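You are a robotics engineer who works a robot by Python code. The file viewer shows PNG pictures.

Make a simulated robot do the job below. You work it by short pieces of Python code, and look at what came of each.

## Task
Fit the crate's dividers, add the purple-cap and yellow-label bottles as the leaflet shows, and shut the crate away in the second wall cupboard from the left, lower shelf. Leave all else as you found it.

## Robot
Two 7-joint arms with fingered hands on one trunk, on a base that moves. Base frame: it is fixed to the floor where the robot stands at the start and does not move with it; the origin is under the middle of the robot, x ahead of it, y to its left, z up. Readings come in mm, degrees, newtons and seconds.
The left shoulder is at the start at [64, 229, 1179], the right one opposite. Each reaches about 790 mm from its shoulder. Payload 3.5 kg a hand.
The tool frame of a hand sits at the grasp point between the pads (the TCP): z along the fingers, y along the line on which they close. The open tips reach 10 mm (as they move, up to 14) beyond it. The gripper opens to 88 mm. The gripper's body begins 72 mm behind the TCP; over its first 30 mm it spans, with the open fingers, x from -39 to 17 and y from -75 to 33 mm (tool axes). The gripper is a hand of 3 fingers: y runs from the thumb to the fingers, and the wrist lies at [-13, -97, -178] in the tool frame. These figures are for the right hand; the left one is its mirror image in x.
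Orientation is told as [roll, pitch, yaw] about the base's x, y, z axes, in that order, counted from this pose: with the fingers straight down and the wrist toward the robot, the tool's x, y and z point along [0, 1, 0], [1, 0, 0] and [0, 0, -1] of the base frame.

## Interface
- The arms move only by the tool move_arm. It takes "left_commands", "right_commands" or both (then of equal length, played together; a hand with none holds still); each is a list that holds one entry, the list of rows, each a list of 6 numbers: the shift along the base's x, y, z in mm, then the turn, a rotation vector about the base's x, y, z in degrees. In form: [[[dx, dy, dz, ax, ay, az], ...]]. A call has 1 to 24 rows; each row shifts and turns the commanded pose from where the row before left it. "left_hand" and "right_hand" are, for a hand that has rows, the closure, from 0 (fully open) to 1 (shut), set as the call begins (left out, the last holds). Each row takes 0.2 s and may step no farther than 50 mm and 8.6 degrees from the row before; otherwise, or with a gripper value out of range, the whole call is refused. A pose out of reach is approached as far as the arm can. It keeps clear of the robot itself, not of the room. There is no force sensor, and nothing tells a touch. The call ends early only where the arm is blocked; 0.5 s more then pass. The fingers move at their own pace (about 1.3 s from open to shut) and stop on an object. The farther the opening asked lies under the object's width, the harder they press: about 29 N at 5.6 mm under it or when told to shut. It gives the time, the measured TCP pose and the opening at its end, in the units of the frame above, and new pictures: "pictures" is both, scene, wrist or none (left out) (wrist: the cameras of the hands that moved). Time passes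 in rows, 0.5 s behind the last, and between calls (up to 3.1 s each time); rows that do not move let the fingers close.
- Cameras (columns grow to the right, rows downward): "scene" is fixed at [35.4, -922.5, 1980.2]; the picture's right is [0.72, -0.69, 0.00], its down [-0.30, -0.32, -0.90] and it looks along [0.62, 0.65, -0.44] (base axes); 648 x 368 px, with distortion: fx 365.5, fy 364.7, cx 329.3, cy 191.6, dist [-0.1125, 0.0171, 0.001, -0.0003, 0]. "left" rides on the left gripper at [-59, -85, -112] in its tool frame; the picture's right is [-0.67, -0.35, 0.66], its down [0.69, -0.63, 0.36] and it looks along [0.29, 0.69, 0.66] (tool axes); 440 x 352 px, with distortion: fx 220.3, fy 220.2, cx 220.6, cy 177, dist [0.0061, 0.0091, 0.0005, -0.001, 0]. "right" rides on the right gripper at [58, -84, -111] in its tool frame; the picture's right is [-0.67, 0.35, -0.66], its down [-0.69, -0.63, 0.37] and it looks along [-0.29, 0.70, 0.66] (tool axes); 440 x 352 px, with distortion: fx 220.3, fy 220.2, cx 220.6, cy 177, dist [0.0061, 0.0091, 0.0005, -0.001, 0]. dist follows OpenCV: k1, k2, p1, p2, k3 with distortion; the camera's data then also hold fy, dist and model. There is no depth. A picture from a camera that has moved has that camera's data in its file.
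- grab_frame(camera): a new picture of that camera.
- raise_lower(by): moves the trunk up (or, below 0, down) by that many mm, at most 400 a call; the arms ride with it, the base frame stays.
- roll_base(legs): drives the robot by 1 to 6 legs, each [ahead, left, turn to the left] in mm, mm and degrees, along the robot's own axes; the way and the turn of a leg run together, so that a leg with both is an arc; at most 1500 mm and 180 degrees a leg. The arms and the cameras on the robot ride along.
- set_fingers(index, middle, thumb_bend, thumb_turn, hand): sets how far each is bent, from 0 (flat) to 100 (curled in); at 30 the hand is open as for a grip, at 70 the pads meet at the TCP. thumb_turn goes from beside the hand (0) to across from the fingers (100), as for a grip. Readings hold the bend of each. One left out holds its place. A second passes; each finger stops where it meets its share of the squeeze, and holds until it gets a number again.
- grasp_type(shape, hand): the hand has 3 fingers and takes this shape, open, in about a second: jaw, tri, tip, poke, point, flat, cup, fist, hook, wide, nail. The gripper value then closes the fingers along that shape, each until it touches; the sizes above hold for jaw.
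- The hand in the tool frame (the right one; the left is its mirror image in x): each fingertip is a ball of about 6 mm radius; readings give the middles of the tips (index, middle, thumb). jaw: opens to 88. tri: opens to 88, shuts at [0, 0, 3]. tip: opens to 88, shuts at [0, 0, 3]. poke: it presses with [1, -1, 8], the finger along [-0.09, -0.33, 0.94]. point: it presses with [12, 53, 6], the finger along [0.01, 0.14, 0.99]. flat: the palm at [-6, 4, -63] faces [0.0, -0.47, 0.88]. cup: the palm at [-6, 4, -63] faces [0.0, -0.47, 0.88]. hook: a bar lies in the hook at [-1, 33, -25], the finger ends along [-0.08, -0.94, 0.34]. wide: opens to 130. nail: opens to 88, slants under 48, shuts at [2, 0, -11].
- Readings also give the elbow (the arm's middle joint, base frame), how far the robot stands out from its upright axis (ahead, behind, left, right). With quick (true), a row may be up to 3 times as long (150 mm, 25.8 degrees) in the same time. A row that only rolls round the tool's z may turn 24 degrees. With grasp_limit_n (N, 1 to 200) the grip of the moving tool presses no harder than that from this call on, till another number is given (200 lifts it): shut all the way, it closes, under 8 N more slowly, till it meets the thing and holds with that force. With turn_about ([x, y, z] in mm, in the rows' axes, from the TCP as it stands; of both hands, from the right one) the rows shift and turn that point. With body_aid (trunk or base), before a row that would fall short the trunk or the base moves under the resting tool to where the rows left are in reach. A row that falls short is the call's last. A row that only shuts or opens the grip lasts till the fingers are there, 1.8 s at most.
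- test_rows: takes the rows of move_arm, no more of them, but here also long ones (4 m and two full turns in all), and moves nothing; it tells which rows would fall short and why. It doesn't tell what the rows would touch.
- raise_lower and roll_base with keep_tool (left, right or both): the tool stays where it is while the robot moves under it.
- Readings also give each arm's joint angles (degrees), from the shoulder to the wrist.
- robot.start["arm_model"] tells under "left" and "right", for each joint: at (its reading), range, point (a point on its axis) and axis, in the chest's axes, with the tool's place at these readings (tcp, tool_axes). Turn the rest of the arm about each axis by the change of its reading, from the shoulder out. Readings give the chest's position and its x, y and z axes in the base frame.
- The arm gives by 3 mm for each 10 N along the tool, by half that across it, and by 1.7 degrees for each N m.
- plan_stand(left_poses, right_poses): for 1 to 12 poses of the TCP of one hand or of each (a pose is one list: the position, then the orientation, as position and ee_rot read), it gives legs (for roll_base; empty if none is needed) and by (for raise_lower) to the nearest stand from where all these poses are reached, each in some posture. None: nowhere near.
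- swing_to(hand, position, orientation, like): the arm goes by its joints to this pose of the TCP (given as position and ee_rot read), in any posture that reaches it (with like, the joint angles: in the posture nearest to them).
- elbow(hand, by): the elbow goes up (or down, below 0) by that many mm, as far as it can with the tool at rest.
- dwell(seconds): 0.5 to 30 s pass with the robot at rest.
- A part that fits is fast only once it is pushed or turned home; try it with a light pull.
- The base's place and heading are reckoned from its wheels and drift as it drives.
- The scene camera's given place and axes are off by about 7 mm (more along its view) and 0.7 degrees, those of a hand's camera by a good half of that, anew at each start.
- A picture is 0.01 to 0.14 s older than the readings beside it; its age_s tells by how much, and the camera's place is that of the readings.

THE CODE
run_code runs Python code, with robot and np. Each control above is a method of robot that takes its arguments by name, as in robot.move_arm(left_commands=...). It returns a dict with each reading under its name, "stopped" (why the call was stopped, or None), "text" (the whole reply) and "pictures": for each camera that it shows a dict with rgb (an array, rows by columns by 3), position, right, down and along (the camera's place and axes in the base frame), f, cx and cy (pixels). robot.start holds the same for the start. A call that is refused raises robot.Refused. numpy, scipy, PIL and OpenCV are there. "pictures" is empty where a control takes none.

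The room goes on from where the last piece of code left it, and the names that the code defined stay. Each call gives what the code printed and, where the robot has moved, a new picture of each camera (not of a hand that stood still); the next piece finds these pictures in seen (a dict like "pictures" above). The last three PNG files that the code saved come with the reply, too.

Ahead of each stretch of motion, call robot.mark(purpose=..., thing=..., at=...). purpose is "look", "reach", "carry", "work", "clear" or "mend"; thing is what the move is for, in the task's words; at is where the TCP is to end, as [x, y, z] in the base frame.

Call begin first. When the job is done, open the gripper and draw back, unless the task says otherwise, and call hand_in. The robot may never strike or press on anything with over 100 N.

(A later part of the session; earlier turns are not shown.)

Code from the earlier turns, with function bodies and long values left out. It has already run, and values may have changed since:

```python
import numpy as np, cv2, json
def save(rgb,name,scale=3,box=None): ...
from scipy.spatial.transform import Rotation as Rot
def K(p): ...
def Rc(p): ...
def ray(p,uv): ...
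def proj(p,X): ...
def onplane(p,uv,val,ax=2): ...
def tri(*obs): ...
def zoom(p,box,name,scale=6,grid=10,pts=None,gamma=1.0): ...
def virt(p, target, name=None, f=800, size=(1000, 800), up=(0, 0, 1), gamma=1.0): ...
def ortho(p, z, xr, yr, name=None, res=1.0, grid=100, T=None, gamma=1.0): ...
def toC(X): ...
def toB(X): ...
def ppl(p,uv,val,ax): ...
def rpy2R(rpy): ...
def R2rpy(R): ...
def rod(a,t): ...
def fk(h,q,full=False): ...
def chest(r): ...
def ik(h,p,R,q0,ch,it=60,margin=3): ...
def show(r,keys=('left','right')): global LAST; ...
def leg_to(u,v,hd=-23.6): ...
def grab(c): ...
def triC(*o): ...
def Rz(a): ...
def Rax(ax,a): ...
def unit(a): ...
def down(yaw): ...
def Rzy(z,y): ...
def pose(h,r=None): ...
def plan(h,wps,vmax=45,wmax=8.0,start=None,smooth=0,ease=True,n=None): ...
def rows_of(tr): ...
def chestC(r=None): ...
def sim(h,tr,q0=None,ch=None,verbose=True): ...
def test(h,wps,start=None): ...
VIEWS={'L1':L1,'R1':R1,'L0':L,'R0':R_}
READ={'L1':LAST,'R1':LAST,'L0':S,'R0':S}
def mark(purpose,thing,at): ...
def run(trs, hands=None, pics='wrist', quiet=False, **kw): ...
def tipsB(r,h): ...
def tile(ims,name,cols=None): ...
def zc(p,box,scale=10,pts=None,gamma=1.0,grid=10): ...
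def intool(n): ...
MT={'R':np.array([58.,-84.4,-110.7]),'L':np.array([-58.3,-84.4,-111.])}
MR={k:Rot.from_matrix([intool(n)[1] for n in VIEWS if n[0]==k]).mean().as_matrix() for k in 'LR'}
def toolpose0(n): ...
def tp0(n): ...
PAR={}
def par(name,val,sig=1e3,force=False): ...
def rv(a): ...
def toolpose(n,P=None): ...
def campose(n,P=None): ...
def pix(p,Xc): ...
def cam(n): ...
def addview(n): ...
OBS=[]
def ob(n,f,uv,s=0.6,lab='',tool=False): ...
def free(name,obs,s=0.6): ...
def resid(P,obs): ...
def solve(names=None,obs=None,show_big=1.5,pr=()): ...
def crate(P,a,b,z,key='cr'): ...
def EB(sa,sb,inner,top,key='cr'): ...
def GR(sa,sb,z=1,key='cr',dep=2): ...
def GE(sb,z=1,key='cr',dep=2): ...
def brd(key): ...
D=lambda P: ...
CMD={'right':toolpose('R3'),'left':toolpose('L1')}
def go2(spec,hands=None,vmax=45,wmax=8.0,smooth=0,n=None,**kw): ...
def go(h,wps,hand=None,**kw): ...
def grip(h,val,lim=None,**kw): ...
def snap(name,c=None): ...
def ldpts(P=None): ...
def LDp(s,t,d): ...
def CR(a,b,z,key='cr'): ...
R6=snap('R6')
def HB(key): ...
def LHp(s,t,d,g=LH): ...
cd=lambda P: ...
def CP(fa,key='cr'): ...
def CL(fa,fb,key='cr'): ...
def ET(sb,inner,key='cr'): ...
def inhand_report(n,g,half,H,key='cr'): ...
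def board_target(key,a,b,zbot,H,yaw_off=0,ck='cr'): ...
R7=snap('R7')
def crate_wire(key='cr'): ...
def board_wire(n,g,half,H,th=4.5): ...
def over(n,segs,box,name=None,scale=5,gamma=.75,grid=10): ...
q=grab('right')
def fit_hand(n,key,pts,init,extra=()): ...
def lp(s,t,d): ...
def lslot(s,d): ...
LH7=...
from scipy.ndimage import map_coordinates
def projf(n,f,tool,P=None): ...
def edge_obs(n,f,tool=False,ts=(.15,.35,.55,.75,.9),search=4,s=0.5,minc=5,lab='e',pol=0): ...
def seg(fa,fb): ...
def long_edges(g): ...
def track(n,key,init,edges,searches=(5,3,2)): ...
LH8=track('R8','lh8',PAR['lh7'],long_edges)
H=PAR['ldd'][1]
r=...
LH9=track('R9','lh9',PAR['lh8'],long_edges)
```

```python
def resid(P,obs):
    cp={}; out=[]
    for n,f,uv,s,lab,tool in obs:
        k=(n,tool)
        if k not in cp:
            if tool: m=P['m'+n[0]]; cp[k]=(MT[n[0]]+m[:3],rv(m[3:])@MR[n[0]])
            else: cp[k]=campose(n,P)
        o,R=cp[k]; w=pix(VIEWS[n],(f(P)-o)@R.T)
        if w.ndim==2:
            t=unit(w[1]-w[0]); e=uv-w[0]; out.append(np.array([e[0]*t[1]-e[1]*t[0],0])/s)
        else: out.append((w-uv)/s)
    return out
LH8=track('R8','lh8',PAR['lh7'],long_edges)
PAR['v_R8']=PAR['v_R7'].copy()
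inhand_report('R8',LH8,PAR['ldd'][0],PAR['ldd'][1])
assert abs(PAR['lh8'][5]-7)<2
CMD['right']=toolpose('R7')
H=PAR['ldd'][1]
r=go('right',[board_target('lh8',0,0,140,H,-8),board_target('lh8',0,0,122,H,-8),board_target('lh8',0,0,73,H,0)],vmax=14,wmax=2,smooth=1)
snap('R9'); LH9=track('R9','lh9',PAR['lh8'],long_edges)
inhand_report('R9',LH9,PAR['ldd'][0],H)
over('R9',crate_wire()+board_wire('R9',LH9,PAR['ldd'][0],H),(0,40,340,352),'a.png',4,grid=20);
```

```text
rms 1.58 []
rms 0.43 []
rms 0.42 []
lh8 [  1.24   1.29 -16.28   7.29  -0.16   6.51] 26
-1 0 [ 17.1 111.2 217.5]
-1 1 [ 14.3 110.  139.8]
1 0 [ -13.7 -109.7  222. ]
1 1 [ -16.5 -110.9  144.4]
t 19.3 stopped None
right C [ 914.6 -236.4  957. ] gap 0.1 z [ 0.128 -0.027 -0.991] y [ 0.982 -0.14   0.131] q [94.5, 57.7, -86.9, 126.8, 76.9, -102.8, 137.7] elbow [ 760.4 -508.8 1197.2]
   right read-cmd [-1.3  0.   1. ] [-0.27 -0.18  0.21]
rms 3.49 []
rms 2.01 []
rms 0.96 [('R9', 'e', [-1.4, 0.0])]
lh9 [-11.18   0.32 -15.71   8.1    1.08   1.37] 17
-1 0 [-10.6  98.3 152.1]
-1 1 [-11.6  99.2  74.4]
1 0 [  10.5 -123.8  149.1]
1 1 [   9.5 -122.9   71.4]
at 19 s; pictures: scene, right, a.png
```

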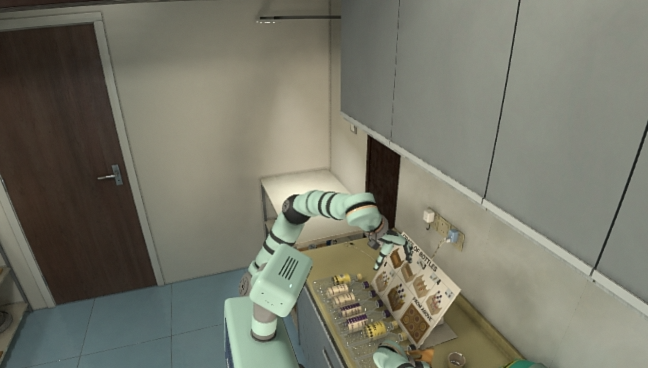

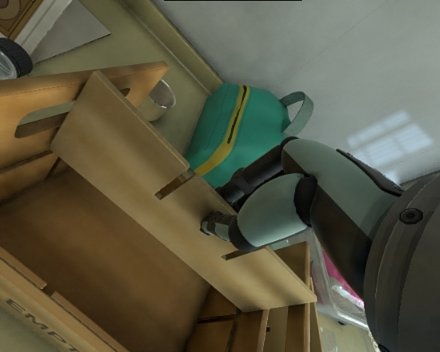

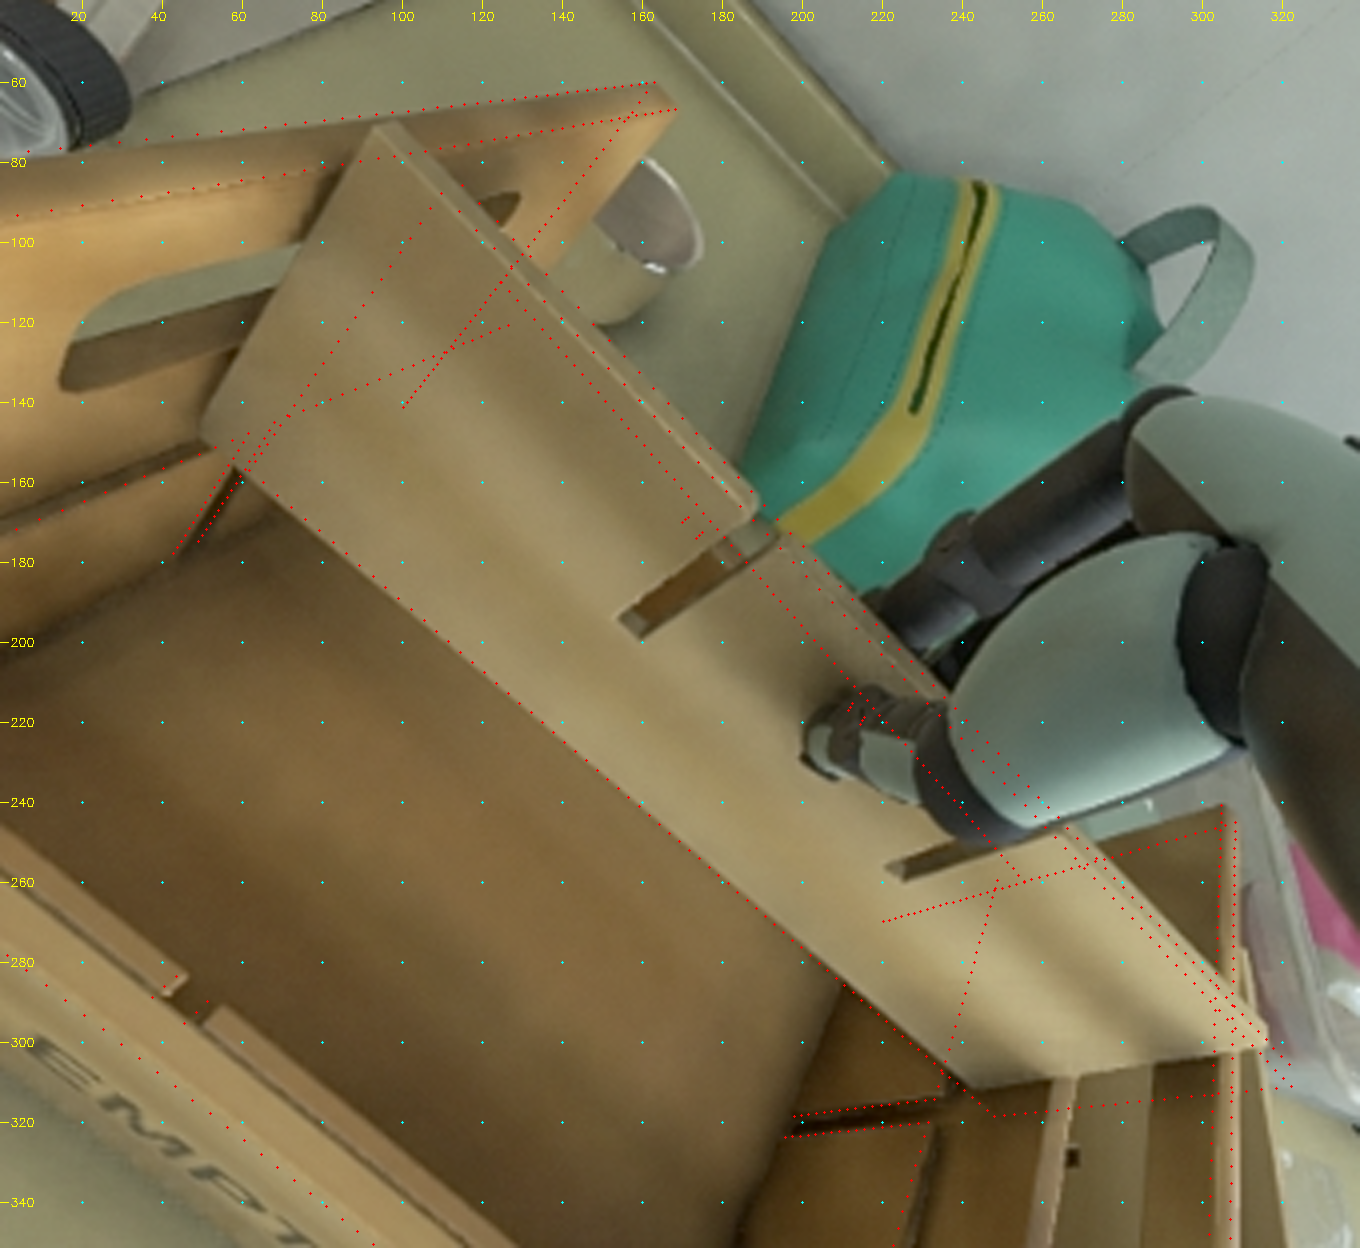

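```python
LH9=fit_hand('R9','lh9',[(lp(-1,-1,0),(93,70.3)),(lp(-1,-1,1),(48.5,148)),(lp(1,-1,0),(316,301.3)),(lp(1,-1,1),(243,311.7)),(lslot(-1,1),(156.8,196.7)),(lslot(1,1),(223,258))],PAR['lh'])
LH9=track('R9','lh9',PAR['lh9'],long_edges,(2,1.5))
def CPc(a,b,z,key='cr'): return lambda P:crate(P,a(P) if callable(a) else a,b(P) if callable(b) else b,z(P) if callable(z) else z,key)
for f,uv in [(ET(1,0),(0,78.3)),(ET(1,0),(120,65.5)),(EB(1,1,0,1),(163.3,60)),(EB(1,1,1,1),(168.3,66.8)),(GE(1,0,dep=0),(44.7,178)),(GE(-1,1,dep=0),(233.3,316.3)),(GE(-1,0,dep=0),(196.5,321.3)),(EB(1,-1,.5,1),(305.5,240.5)),(ET(-1,1),(304,340)),(ET(-1,0),(309,340)),
   (GR(-1,1,dep=0),(50.5,287.3)),(CP(lambda c,P:(-c[0]+P['tw'][0],c[5],c[4])),(45.3,292.3))]:
    ob('R9',f,uv,0.7,'g9')
ob('R9',lambda P:P['p_foot'],(110,33.5),0.8,'foot')
solve(['v_R9'],[o for o in OBS if o[0]=='R9'],pr=['v_R9'])
inhand_report('R9',LH9,PAR['ldd'][0],H); print(READ['R9']['right_fingertips'])
q=grab('right'); 
tile([zc(VIEWS['R9'],(30,125,90,190),10,gamma=.6),zc(VIEWS['R9'],(190,280,270,345),10,gamma=.6),zc(VIEWS['R9'],(280,230,330,295),10,gamma=.6),zc(VIEWS['R9'],(80,20,180,85),8,gamma=.6)],'a.png',2)
```

```text
rms 0.76 []
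lh9 [-0.37, 1.62, -15.9, 8.71, 0.74, 0.87] +- [0.29, 0.32, 0.31, 0.32, 0.2, 0.17]
rms 0.2 []
rms 0.19 []
lh9 [ -0.41   1.46 -16.37   8.77   0.81   0.72] 27
rms 1.21 [('R9', 'g9', [2.0, -1.2]), ('R9', 'g9', [1.5, 1.8]), ('R9', 'g9', [-1.6, -0.0])]
v_R9 [-0.51, 0.63, -0.41, 0.02, -0.12, -0.22] +- [0.23, 0.2, 0.23, 0.08, 0.09, 0.07]
-1 0 [-12.3 109.5 151.9]
-1 1 [-14.  110.   74.2]
1 0 [  10.3 -112.5  150. ]
1 1 [   8.7 -112.    72.2]
[[5.1, 4.0, 4.8], [-11.6, 3.6, 2.7], [0.2, -6.8, 1.7]]
at 19 s; pictures: a.png
```

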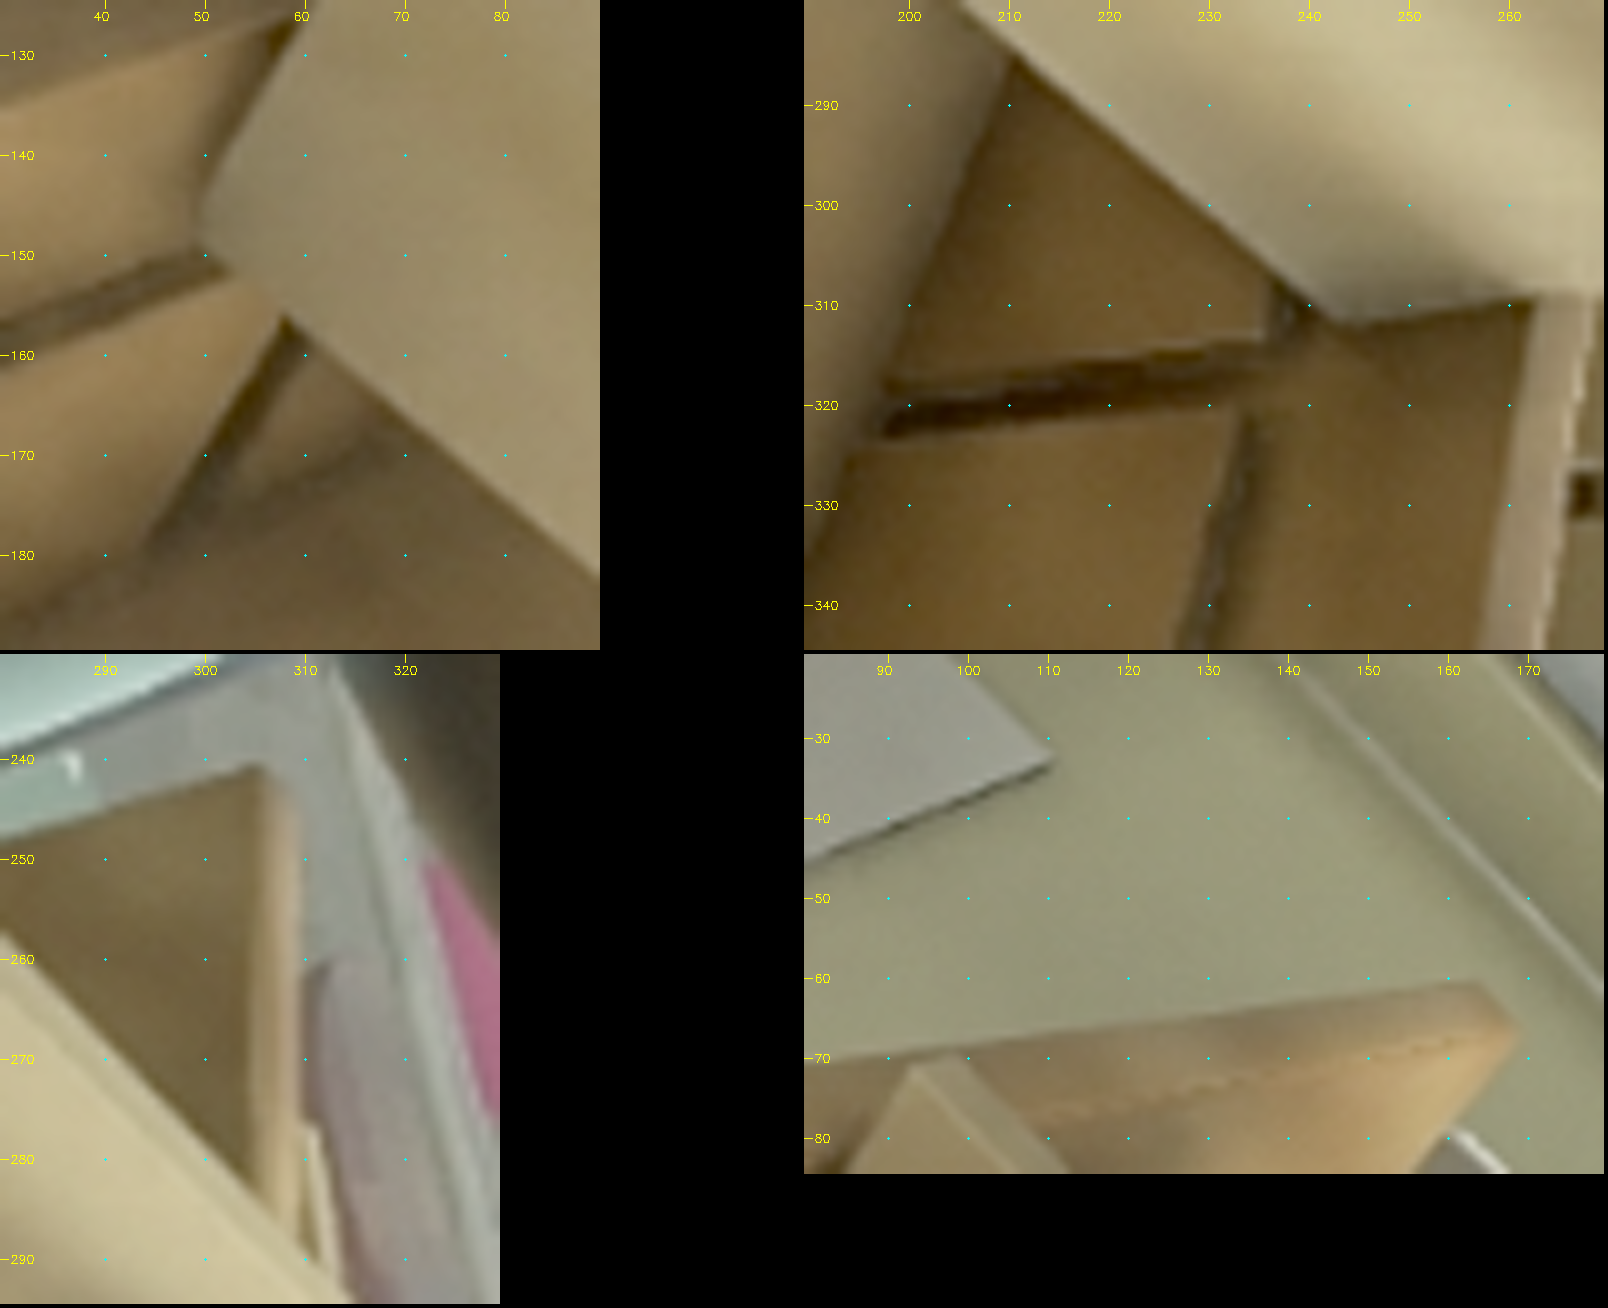

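```python
OBS[:]=[o for o in OBS if not(o[0]=='R9' and o[4]=='g9')]
par('cr9',PAR['cr'],[2,2,1],force=True)
k='cr9'
for f,uv in [(ET(1,0,k),(0,78.3)),(ET(1,0,k),(120,65.5)),(EB(1,1,0,1,k),(163.3,60)),(EB(1,1,1,1,k),(168.3,66.8)),(GE(1,0,k,dep=0),(47.7,177)),(GE(-1,1,k,dep=0),(234.3,316.5)),(GE(-1,0,k,dep=0),(195.5,320.3)),(EB(1,-1,.7,1,k),(305.8,240.3)),(ET(-1,1,k),(304,340)),(ET(-1,0,k),(309,340)),(ET(-1,1,k),(304.6,265)),(ET(-1,0,k),(309.6,265)),
   (GR(-1,1,1,k,dep=0),(50.5,287.3)),(CP(lambda c,P:(-c[0]+P['tw'][0],c[5],c[4]),k),(45.3,292.3))]:
    ob('R9',f,uv,0.6,'g9')
solve(pr=['mR','cr','cr9','zc','cd','tw','ldd','v_R9'])
LH9=track('R9','lh9',PAR['lh9'],long_edges,(1.5,))
inhand_report('R9',LH9,PAR['ldd'][0],PAR['ldd'][1],'cr9')
```

```text
rms 0.63 [('R3', 'ld', [2.0, -0.1]), ('R9', 'g9', [2.5, 0.0])]
mR [4.44, -6.9, -7.18, 0.12, -0.5, 0.25] +- [0.59, 0.75, 0.69, 0.12, 0.09, 0.13]
cr [915.64, -234.52, -14.9] +- [0.73, 0.56, 0.18]
cr9 [916.33, -236.05, -14.55] +- [0.91, 0.77, 0.22]
zc [821.29] +- [1.11]
cd [80.89, 119.63, 7.09, 138.75, 65.19, 36.79, 72.0, 108.44, 9.94] +- [0.33, 0.37, 0.23, 1.01, 1.12, 0.22, 0.32, 0.43, 1.3]
tw [5.66] +- [0.44]
ldd [111.64, 77.77, 4.5, 36.85, 38.27] +- [0.61, 0.7, 0.27, 0.26, 0.47]
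v_R9 [-0.03, -0.08, -0.55, 0.02, -0.06, -0.03] +- [0.74, 0.68, 0.46, 0.09, 0.09, 0.09]
rms 0.2 []
lh9 [ -0.57   1.68 -16.09   8.75   0.85   0.74] 27
-1 0 [-12.3 109.7 151.8]
-1 1 [-14.  110.2  74.1]
1 0 [   9.8 -112.5  149.8]
1 1 [   8.1 -111.9   72. ]
at 19 s; pictures: none, as the robot has not moved
```

```python
def eased(h,tgt,n):
    p,R=CMD[h]; r_=Rot.from_matrix(tgt[1]@R.T).as_rotvec(); out=[]
    for k in range(1,n+1):
        s=(1-np.cos(np.pi*k/n))/2; out.append((p+(tgt[0]-p)*s,Rot.from_rotvec(r_*s).as_matrix()@R))
    return out
def goe(h,tgt,n,hand=None,**kw):
    tr=[CMD[h]]+eased(h,tgt,n); r=run({h:tr},{h:hand} if hand is not None else None,**kw)
    p,R=pose(h,r); CMD[h]=(p,R) if r['stopped'] else tr[-1]; print('  read-cmd',(p-tr[-1][0]).round(1),np.degrees(Rot.from_matrix(R@tr[-1][1].T).as_rotvec()).round(2),r[h+'_fingertips']); return r
def board_target(key,a,b,zbot,H,yaw_off=0,ck='cr',pitch=0):
    c=PAR[key]; Rb=down(PAR[ck][2]+yaw_off)@Rax([0,1,0],pitch); Rt=Rb@rv(c[3:]).T
    bot=crate(PAR,a,b,zbot,ck); top=bot-Rb@[0,0,H]; return top-Rt@c[:3],Rt
def crate_obs9(n,k,search=3):
    c=lambda P:P['cd']; o=[]
    o+=edge_obs(n,ET(1,0,k),False,(.3,.5,.65,1.15,1.25),search,lab='et')
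    o+=edge_obs(n,ET(-1,0,k),False,(.2,.3,1.05,1.15),search,lab='et2')
    return o
CMD['right']=toolpose('R9'); H=PAR['ldd'][1]
r=goe('right',board_target('lh9',0,0,69,H,0,'cr9',0.55),6)
snap('R10'); LH10=track('R10','lh10',PAR['lh9'],long_edges,(4,2,1.5))
inhand_report('R10',LH10,PAR['ldd'][0],H,'cr9')
W=crate_wire('cr9')+board_wire('R10',LH10,PAR['ldd'][0],H)
over('R10',W,(0,40,340,352),'a.png',4,grid=20)
tile([zc(VIEWS['R10'],(20,125,90,190),10,gamma=.6),zc(VIEWS['R10'],(190,275,270,340),10,gamma=.6)],'b.png',2)
```

```text
t 20.6 stopped None
right C [ 916.2 -236.3  951. ] gap 0.1 z [ 0.143 -0.046 -0.989] y [ 0.96  -0.238  0.15 ] q [95.7, 54.6, -89.0, 125.3, 79.9, -109.0, 146.9] elbow [ 768.1 -494.4 1195.5]
  read-cmd [-0.8  0.2 -0.9] [-0.2   0.2  -0.12] [[4.9, 2.8, 4.0], [-7.9, 4.6, 3.1], [-1.2, -6.4, 0.6]]
rms 2.42 []
rms 1.38 []
rms 0.96 [('R10', 'e', [-1.3, 0.0])]
lh10 [-11.25  -2.77 -16.99   5.01   5.71  -3.27] 11
-1 0 [-13.4  99.5 155.7]
-1 1 [ -8.8 106.4  78.4]
1 0 [   3.7 -122.3  137. ]
1 1 [   8.2 -115.5   59.7]
at 21 s; pictures: scene, right, a.png, b.png
```

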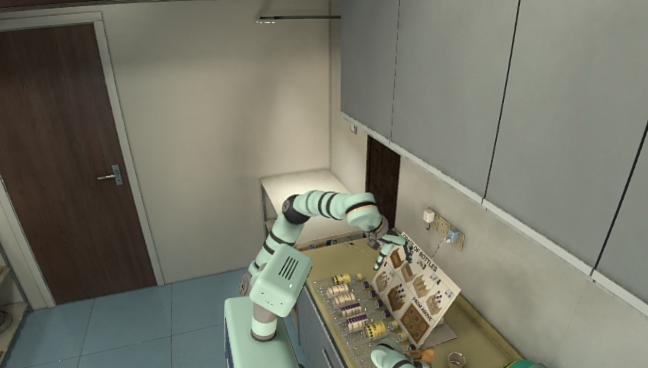

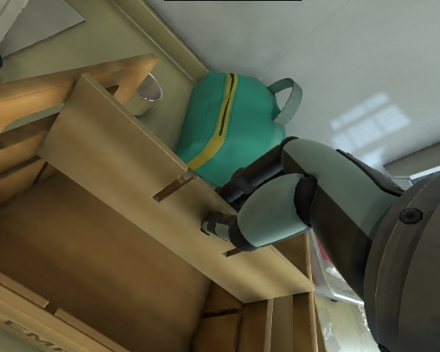

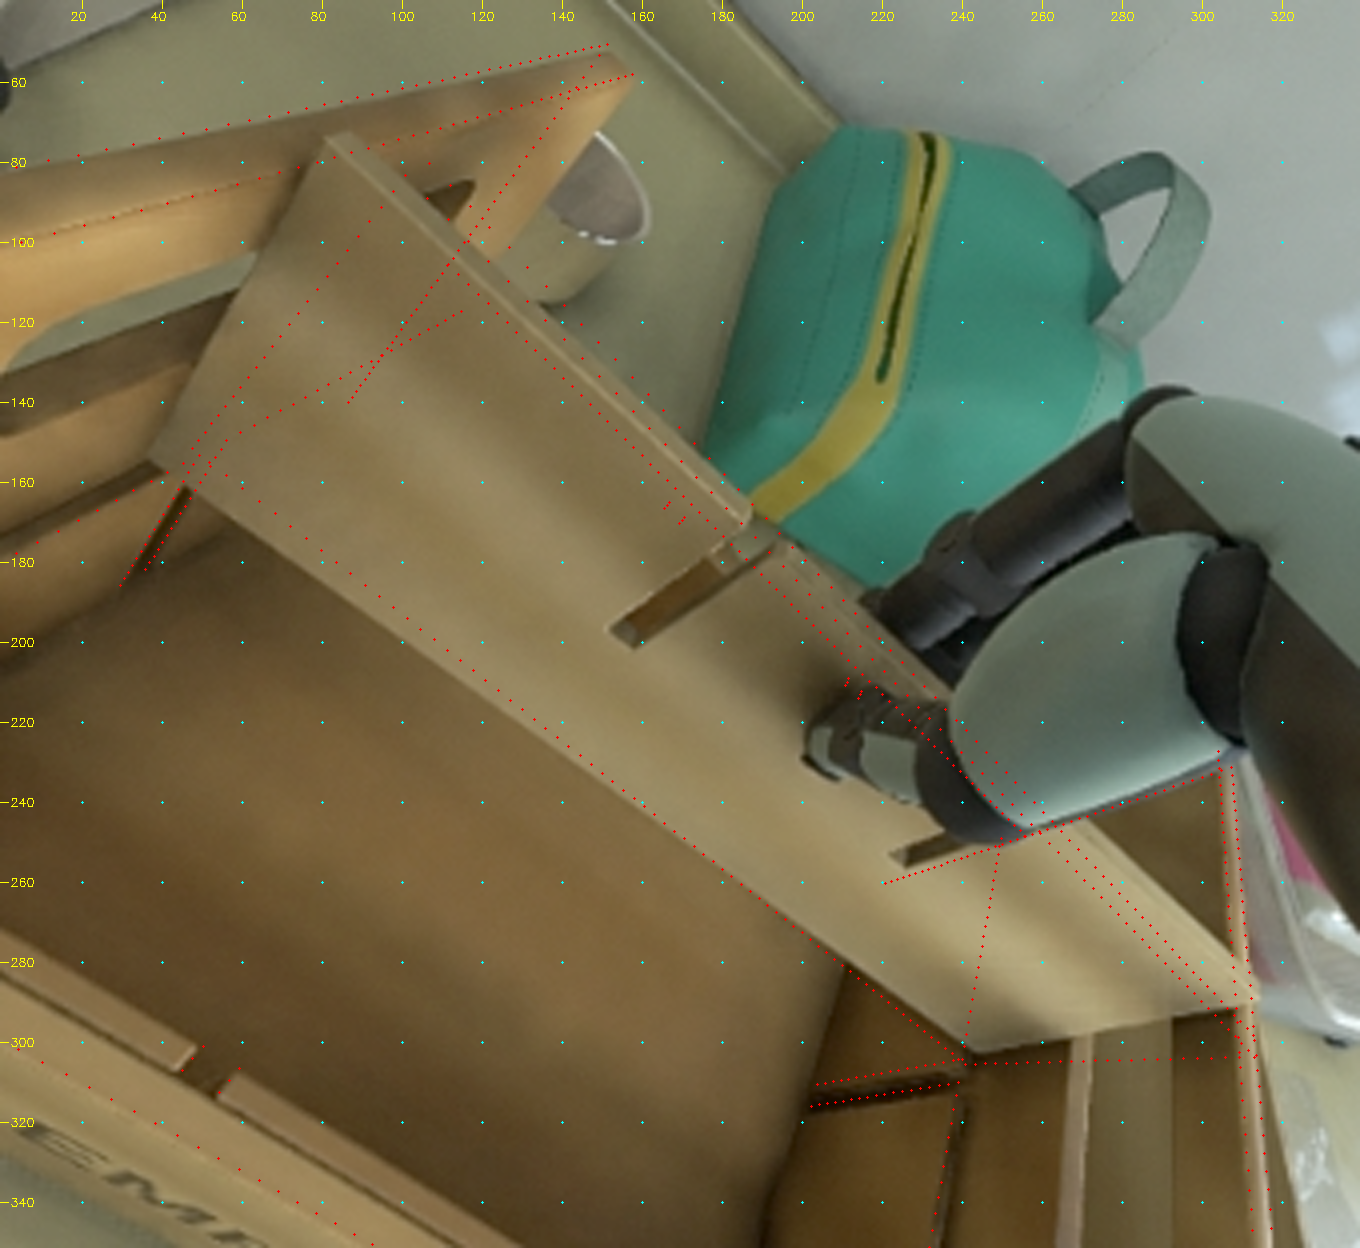

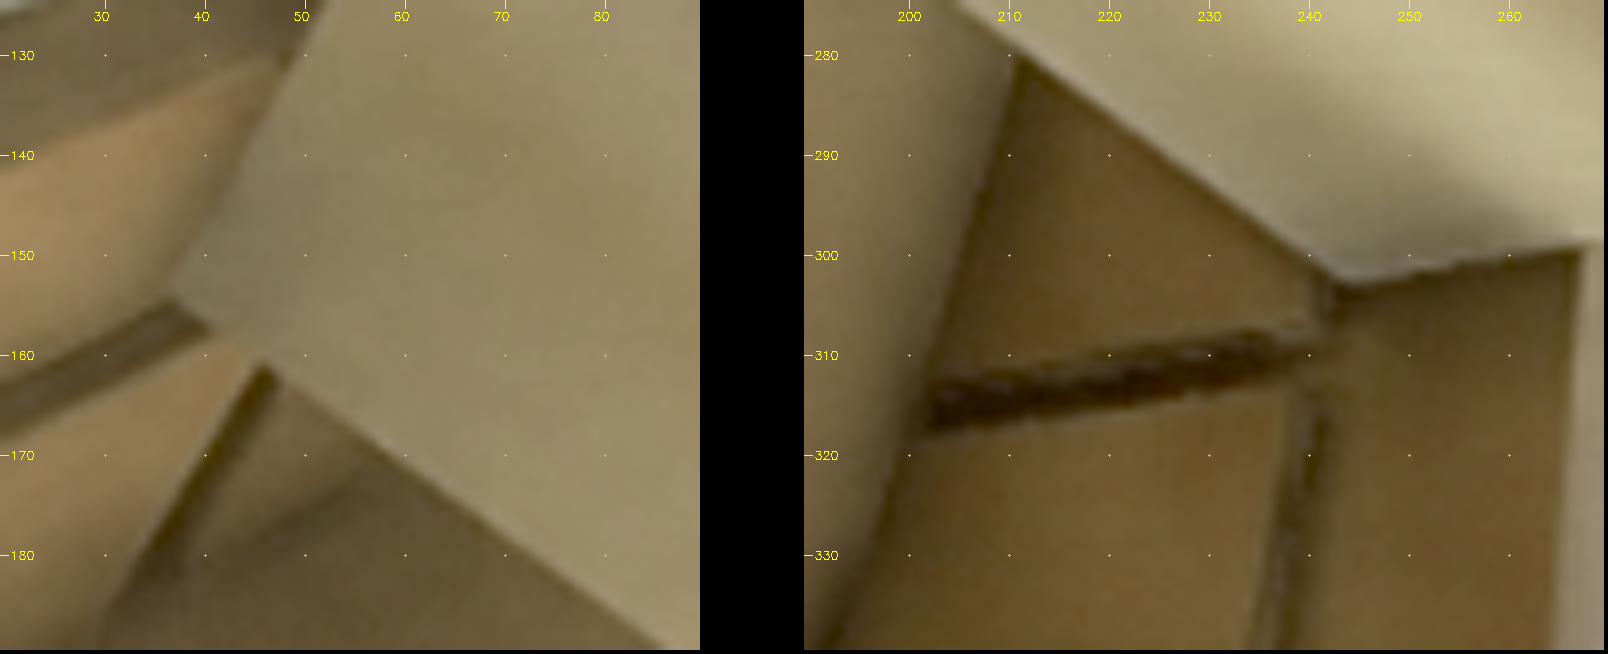

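```python
LH10=fit_hand('R10','lh10',[(lp(-1,-1,0),(81,73.5)),(lp(-1,-1,1),(35.5,154)),(lp(1,-1,0),(314.5,290)),(lp(1,-1,1),(243.3,303)),(lslot(-1,1),(154.3,199)),(lslot(1,1),(223.5,254.3))],PAR['lh9'])
LH10=track('R10','lh10',PAR['lh10'],long_edges,(2,1.5))
par('cr10',PAR['cr9'],[2,2,1],force=True); k='cr10'
o=[]
for f,uv in [(ET(1,0,k),(0,83)),(EB(1,1,0,1,k),(151.3,52)),(EB(1,1,1,1,k),(157.3,59)),(GE(1,0,k,dep=0),(33.7,184)),(GE(-1,1,k,dep=0),(238.5,309.7)),(GE(-1,0,k,dep=0),(201,315.5)),
   (GR(-1,1,1,k,dep=0),(53.3,304)),(CP(lambda c,P:(-c[0]+P['tw'][0],c[5],c[4]),k),(48.5,310))]:
    o.append(('R10',f,np.array(uv,float),0.6,'g10',False))
o+=edge_obs('R10',ET(-1,0,k),False,(.2,.3,.8,.9,1.0),2,lab='et2')+edge_obs('R10',ET(1,0,k),False,(.35,.45,.9,1.1),2.5,lab='et1')
solve(['cr10','v_R10'],o,pr=['cr10','v_R10'])
inhand_report('R10',LH10,PAR['ldd'][0],H,'cr10')
over('R10',crate_wire('cr10')+board_wire('R10',LH10,PAR['ldd'][0],H),(0,40,340,352),'a.png',4,grid=20)
LL=snap('L2'); zoom(LL,(290,130,440,300),'b.png',7)
```

```text
rms 0.48 []
lh10 [-0.02, 2.29, -15.49, 9.56, 1.24, -3.69] +- [0.28, 0.32, 0.31, 0.32, 0.2, 0.17]
rms 0.18 []
rms 0.18 []
lh10 [ -0.49   2.14 -15.98   9.36   1.29  -3.87] 27
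rms 0.82 [('R10', 'g10', [1.8, -0.5])]
cr10 [915.67, -236.06, -15.05] +- [0.76, 0.75, 0.14]
v_R10 [0.1, 0.0, 0.42, 0.09, -0.0, 0.01] +- [0.74, 0.74, 0.15, 0.08, 0.09, 0.1]
-1 0 [ -8.9 110.8 147.5]
-1 1 [-10.  111.5  69.8]
1 0 [  10.5 -111.6  145.3]
1 1 [   9.4 -110.9   67.5]
at 21 s; pictures: a.png, b.png
```

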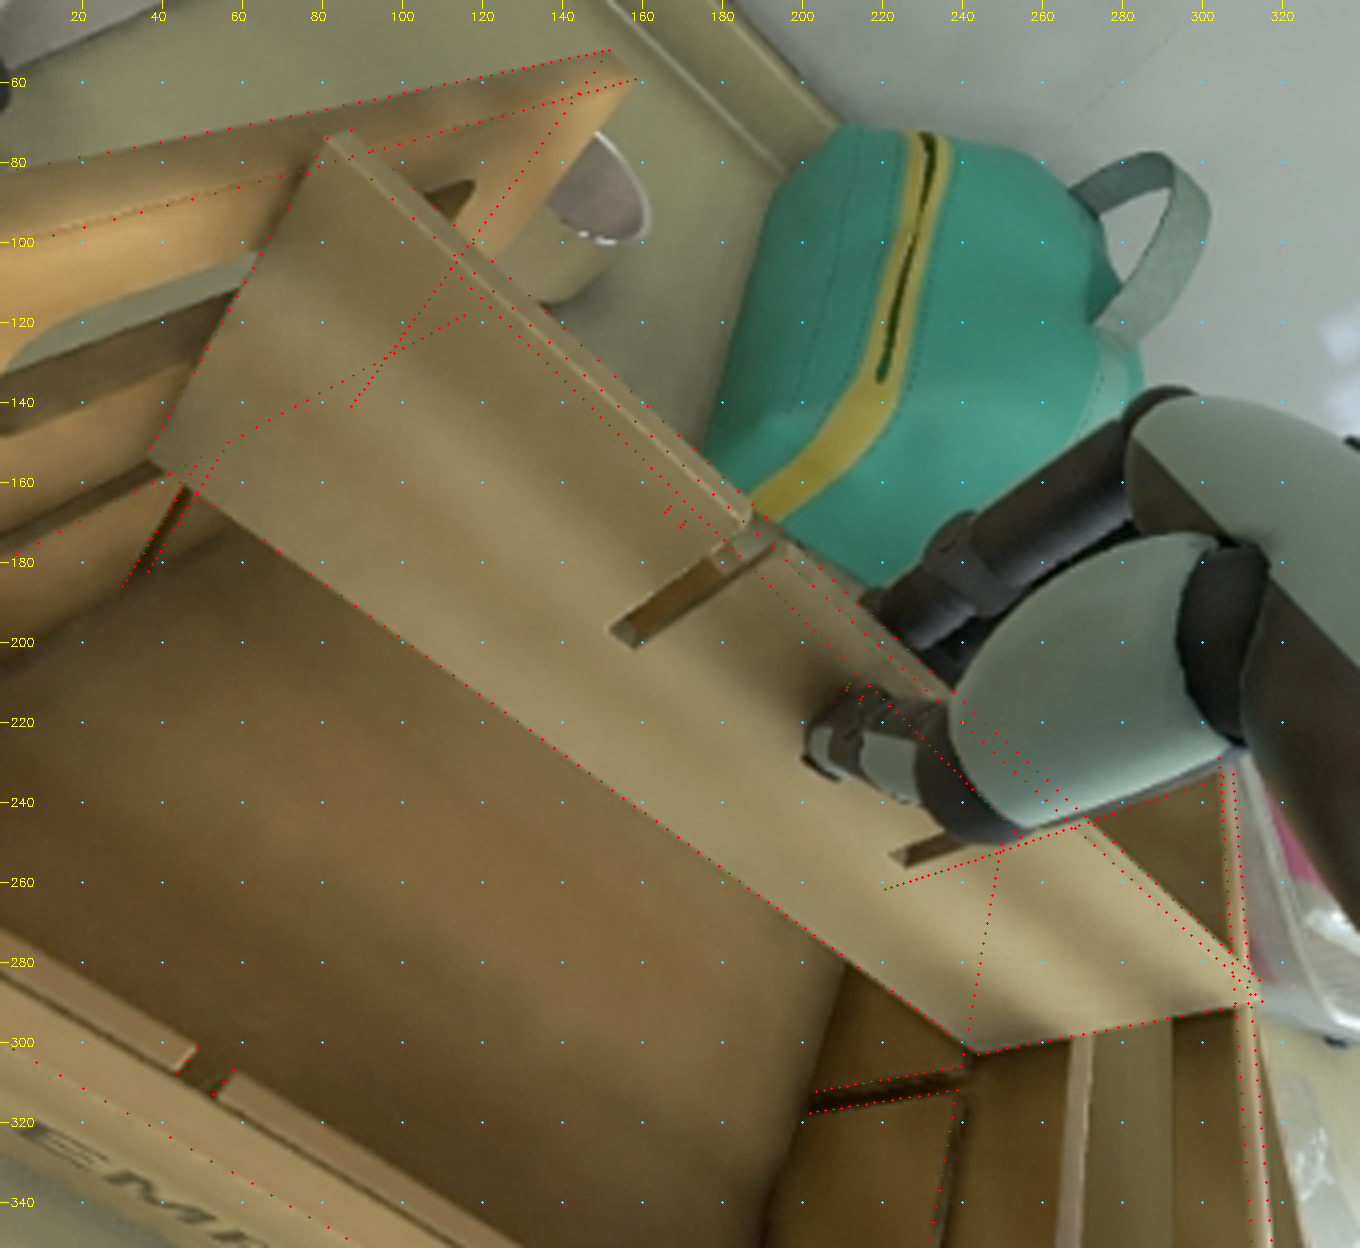

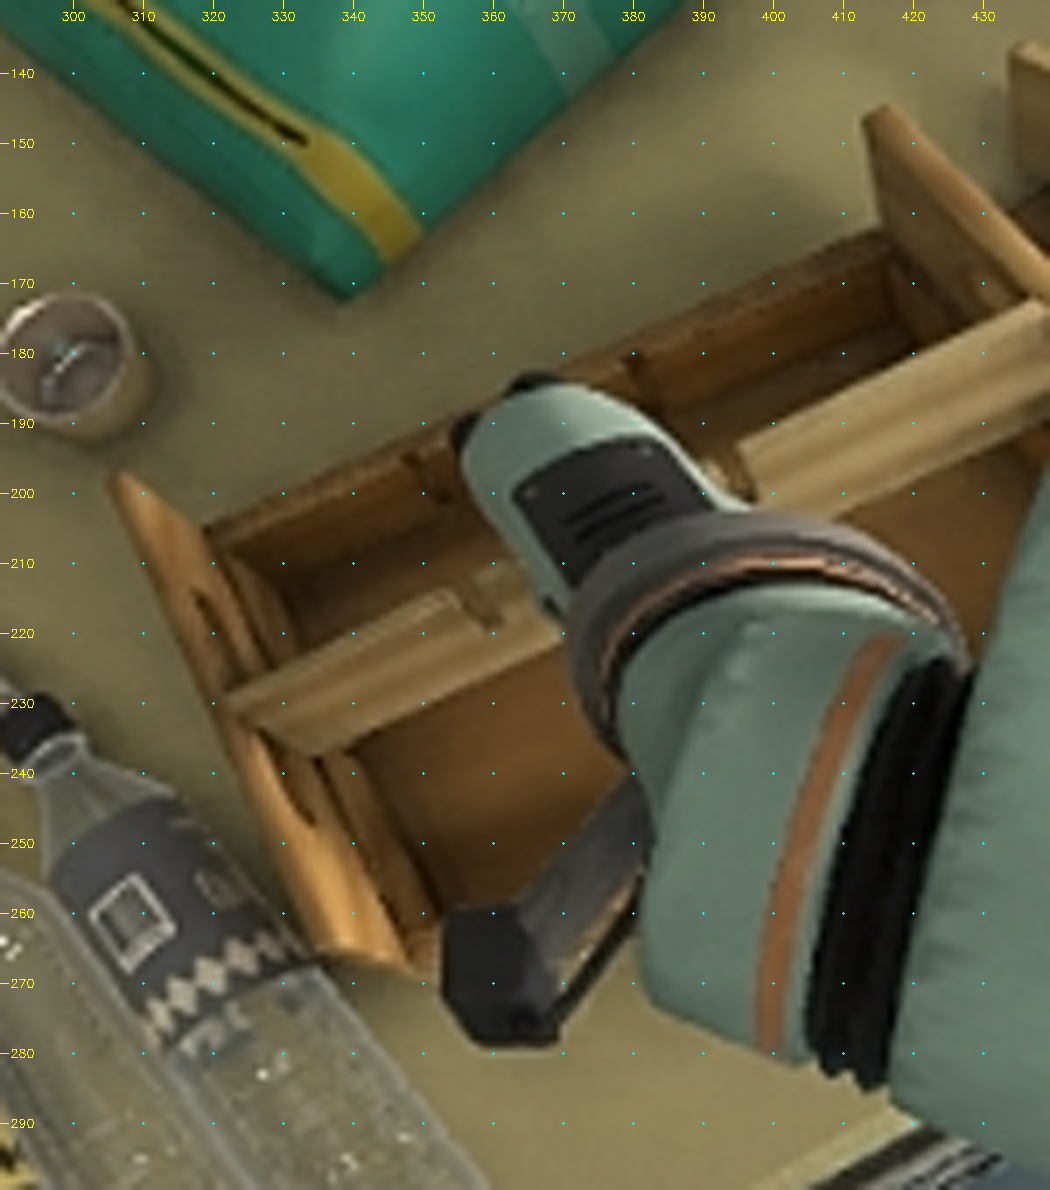

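```python
def dC(da,db,dz,key='cr10'): return Rz(PAR[key][2])@[da,db,dz]
p,R=CMD['right']
r=go('right',[(p+dC(-9.4,0,0),R),(p+dC(-9.4,0,-5),R)],vmax=3.2)
snap('R11')
def corners(n,name='b.png'):
    tile([zc(VIEWS[n],(15,120,95,190),9,gamma=.6),zc(VIEWS[n],(195,265,275,335),9,gamma=.6),zc(VIEWS[n],(60,45,170,100),7,gamma=.6),zc(VIEWS[n],(270,260,340,320),9,gamma=.6)],name,2)
corners('R11'); print(r['right_fingertips'])
```

```text
t 22.1 stopped None
right C [ 907.5 -233.1  947. ] gap 0.1 z [ 0.144 -0.047 -0.988] y [ 0.96  -0.237  0.151] q [95.6, 53.9, -89.8, 126.9, 80.2, -110.7, 149.9] elbow [ 773.5 -490.2 1194. ]
   right read-cmd [-0.4  1.   0.1] [-0.22  0.11 -0.12]
[[4.9, 2.8, 4.0], [-9.2, 5.3, 3.9], [-1.2, -6.4, 0.6]]
at 22 s; pictures: scene, right, b.png
```

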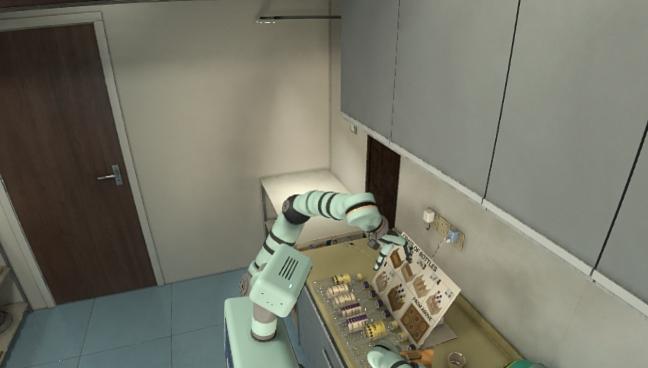

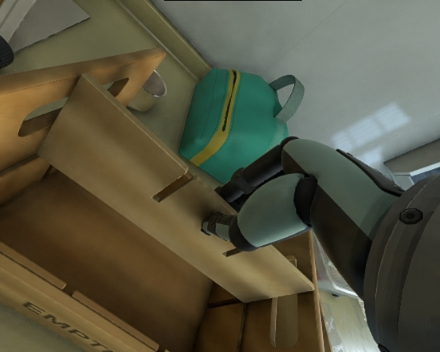

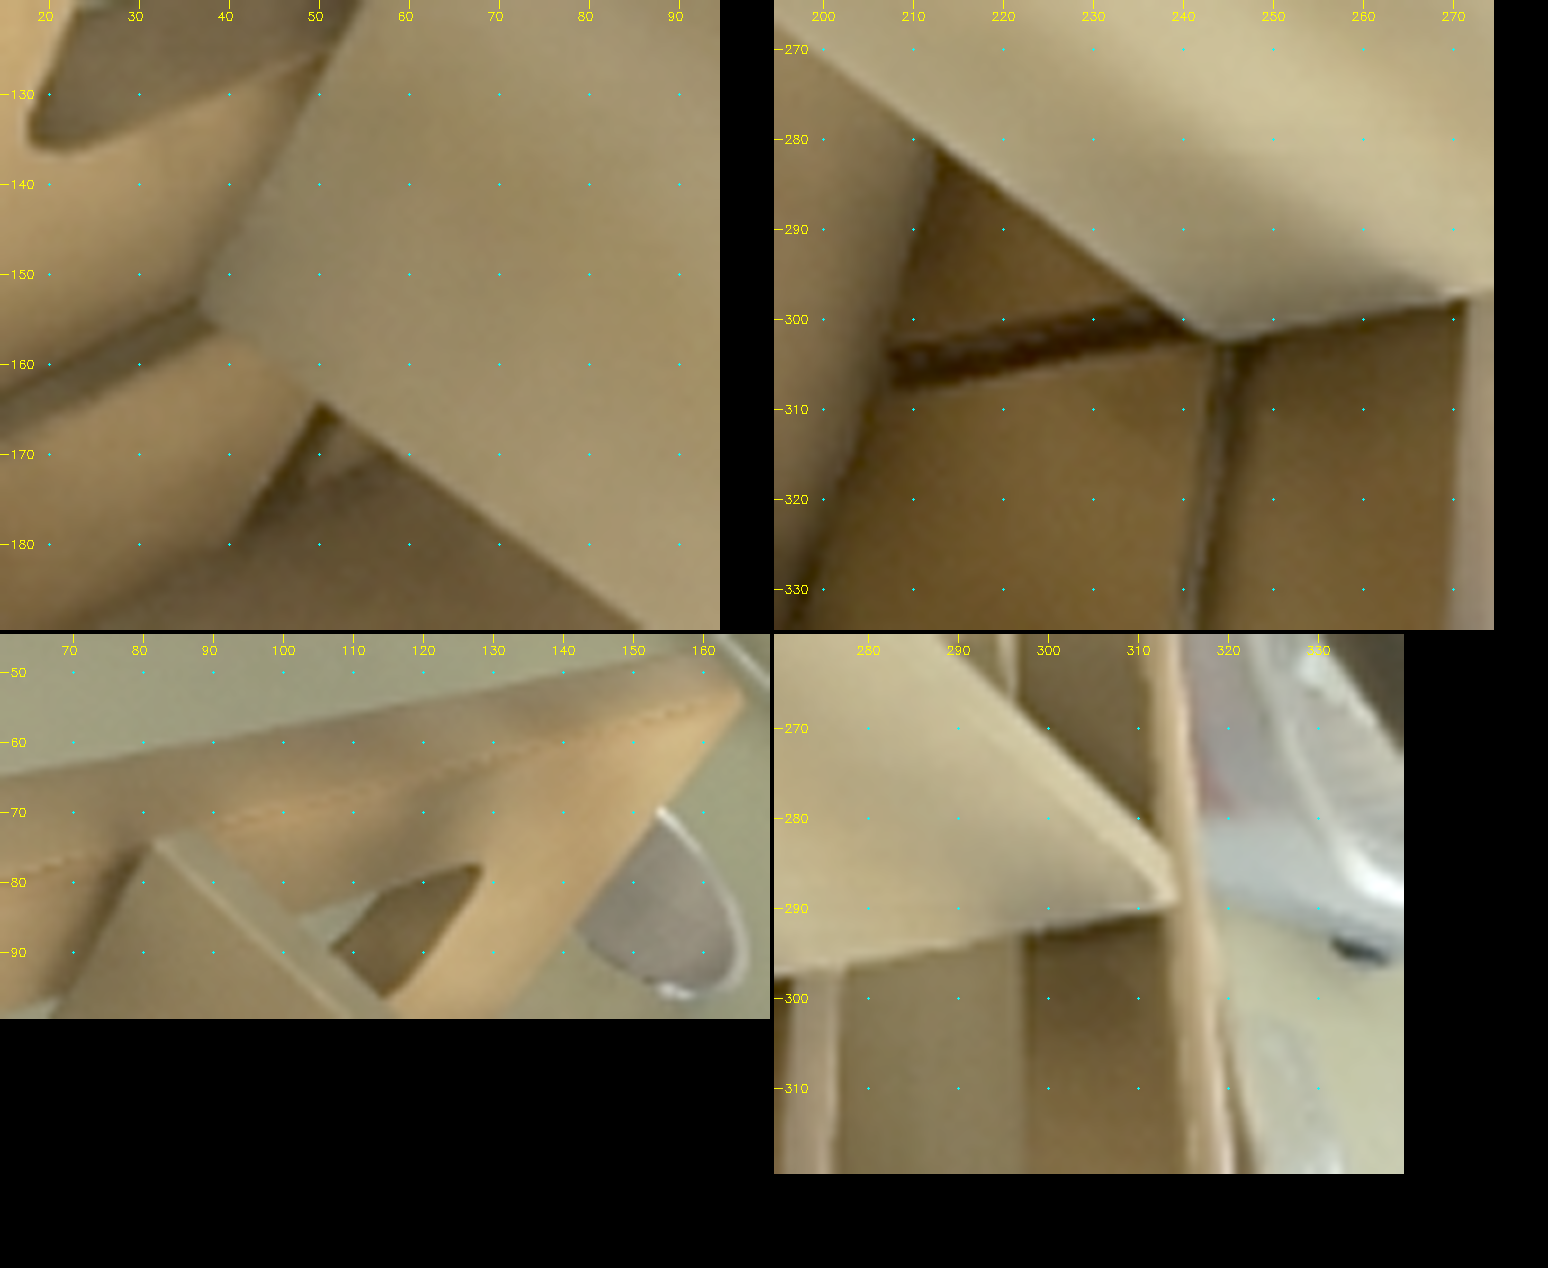

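```python
def crate_edges_long(k):
    c=lambda f:CP(f,k)
    E=[(ET(1,0,k),(.35,.45,.9,1.1),0),(ET(-1,0,k),(.2,.3,.8,.9,1.0),0),(ET(-1,1,k),(.1,.2,.3,.8,.9),0),
       (seg(c(lambda c,P:(c[0],c[1]-c[2],c[3])),c(lambda c,P:(c[0],c[1]-c[2],c[4]))),(.1,.2,.3,.4),0),
       (seg(c(lambda c,P:(-c[6],c[7],c[4])),c(lambda c,P:(-c[6],-c[7],c[4]))),(.15,.2,.25,.42,.5,.58),0),
       (seg(c(lambda c,P:(-2.9,-c[7],c[4])),c(lambda c,P:(-2.9,-c[7],c[8]))),(.25,.5,.75),0),
       (seg(c(lambda c,P:(-2.9,c[7],c[4])),c(lambda c,P:(-2.9,c[7],c[8]))),(.6,.75),0)]
    return E
def track_crate(n,k,k0,E,searches=(3,2,1.5),sig=(2,2,1)):
    par(k,PAR[k0],sig,force=True)
    for sr in searches:
        o=sum([edge_obs(n,f,False,ts,sr,lab='c%d'%i,pol=pol) for i,(f,ts,pol) in enumerate(E(k))],[]); solve([k,'v_'+n],o,show_big=99 if sr!=searches[-1] else 1.0)
    print(k,PAR[k].round(2),PAR['v_'+n].round(2),len(o))
LH11=track('R11','lh11',PAR['lh10'],long_edges,(2,1.5))
track_crate('R11','cr11','cr10',crate_edges_long)
inhand_report('R11',LH11,PAR['ldd'][0],H,'cr11')
W=crate_wire('cr11')+board_wire('R11',LH11,PAR['ldd'][0],H)
tile([over('R11',W,(15,120,95,190),None,9),over('R11',W,(195,265,275,335),None,9)],'a.png')
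```

```text
rms 0.21 []
rms 0.21 []
lh11 [ -0.56   2.23 -15.92   9.35   1.5   -4.01] 27
rms 1.21 []
rms 0.9 []
rms 0.56 [('R11', 'c1', [1.4, 0.0])]
cr11 [ 915.52 -236.1   -14.89] [ 0.02  0.01  0.41 -0.03 -0.07 -0.  ] 28
-1 0 [-18.6 110.9 142.8]
-1 1 [-19.5 111.7  65.1]
1 0 [   0.7 -111.5  140.3]
1 1 [  -0.2 -110.7   62.5]
at 22 s; pictures: a.png
```

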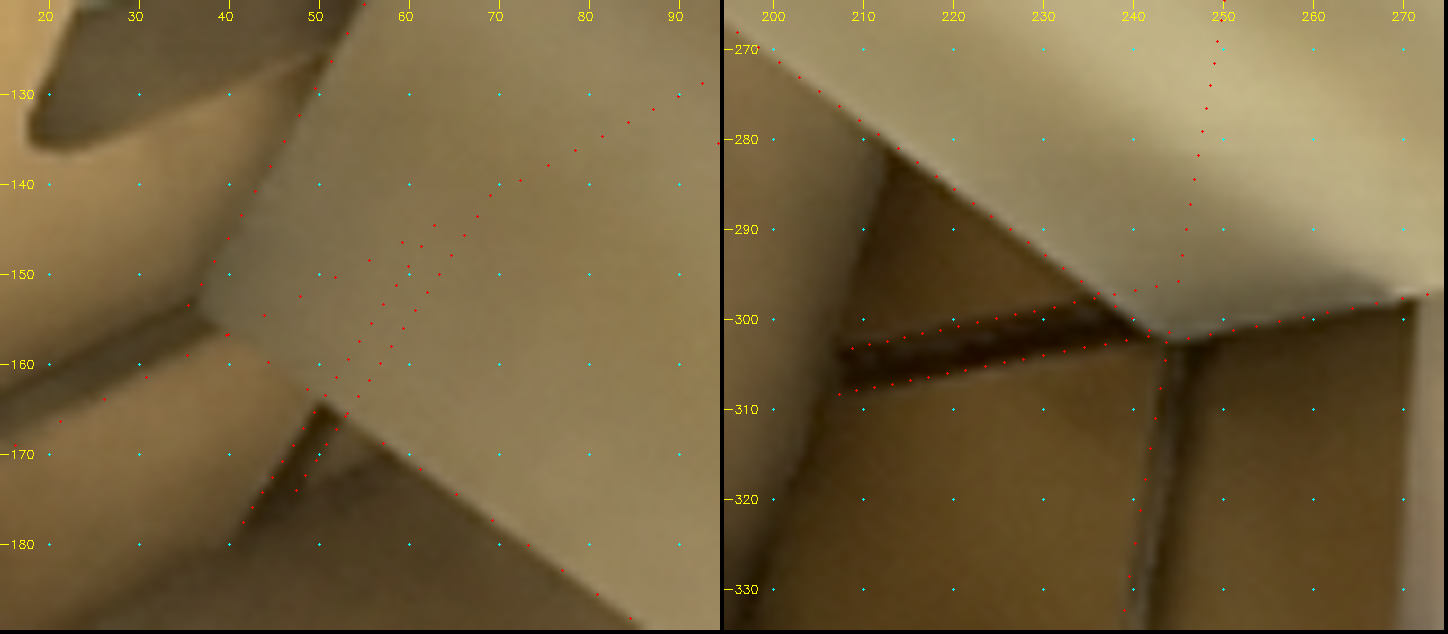

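```python
CMD['right']=toolpose('R11')
mark('work',"the crate's long divider",CR(0,0,892))
r=goe('right',board_target('lh11',0,0.3,63.3,H,0,'cr11',0.66),5)
snap('R12'); corners('R12')
LH12=track('R12','lh12',PAR['lh11'],long_edges,(3,2,1.5))
track_crate('R12','cr12','cr11',crate_edges_long)
inhand_report('R12',LH12,PAR['ldd'][0],H,'cr12')
over('R12',crate_wire('cr12')+board_wire('R12',LH12,PAR['ldd'][0],H),(0,40,340,352),'a.png',4,grid=20);
```

```text
t 23.5 stopped None
right C [ 916.4 -235.7  946.1] gap 0.1 z [ 0.15  -0.06  -0.987] y [ 0.935 -0.315  0.162] q [96.6, 52.2, -90.7, 124.0, 83.0, -113.5, 154.4] elbow [ 774.  -476.4 1196.8]
  read-cmd [ 0.6  0.7 -0.2] [0.03 0.04 0.32] [[5.0, 2.9, 3.3], [-9.2, 5.3, 3.9], [-1.2, -6.4, 0.6]]
rms 0.29 []
rms 0.68 []
rms 0.3 []
lh12 [ -0.84   3.46 -15.68  13.72   1.87  -6.89] 26
rms 1.05 []
rms 0.82 []
rms 0.76 [('R12', 'c1', [1.1, 0.0]), ('R12', 'c2', [-1.2, 0.0]), ('R12', 'c2', [1.3, 0.0])]
cr12 [ 916.82 -236.51  -14.92] [-0.21  0.06 -0.41 -0.05 -0.1   0.  ] 27
-1 0 [ -6.5 111.  142.2]
-1 1 [-12.3 112.2  64.7]
1 0 [   5.8 -111.9  137.9]
1 1 [-1.000e-01 -1.107e+02  6.040e+01]
at 24 s; pictures: scene, right, b.png, a.png
```

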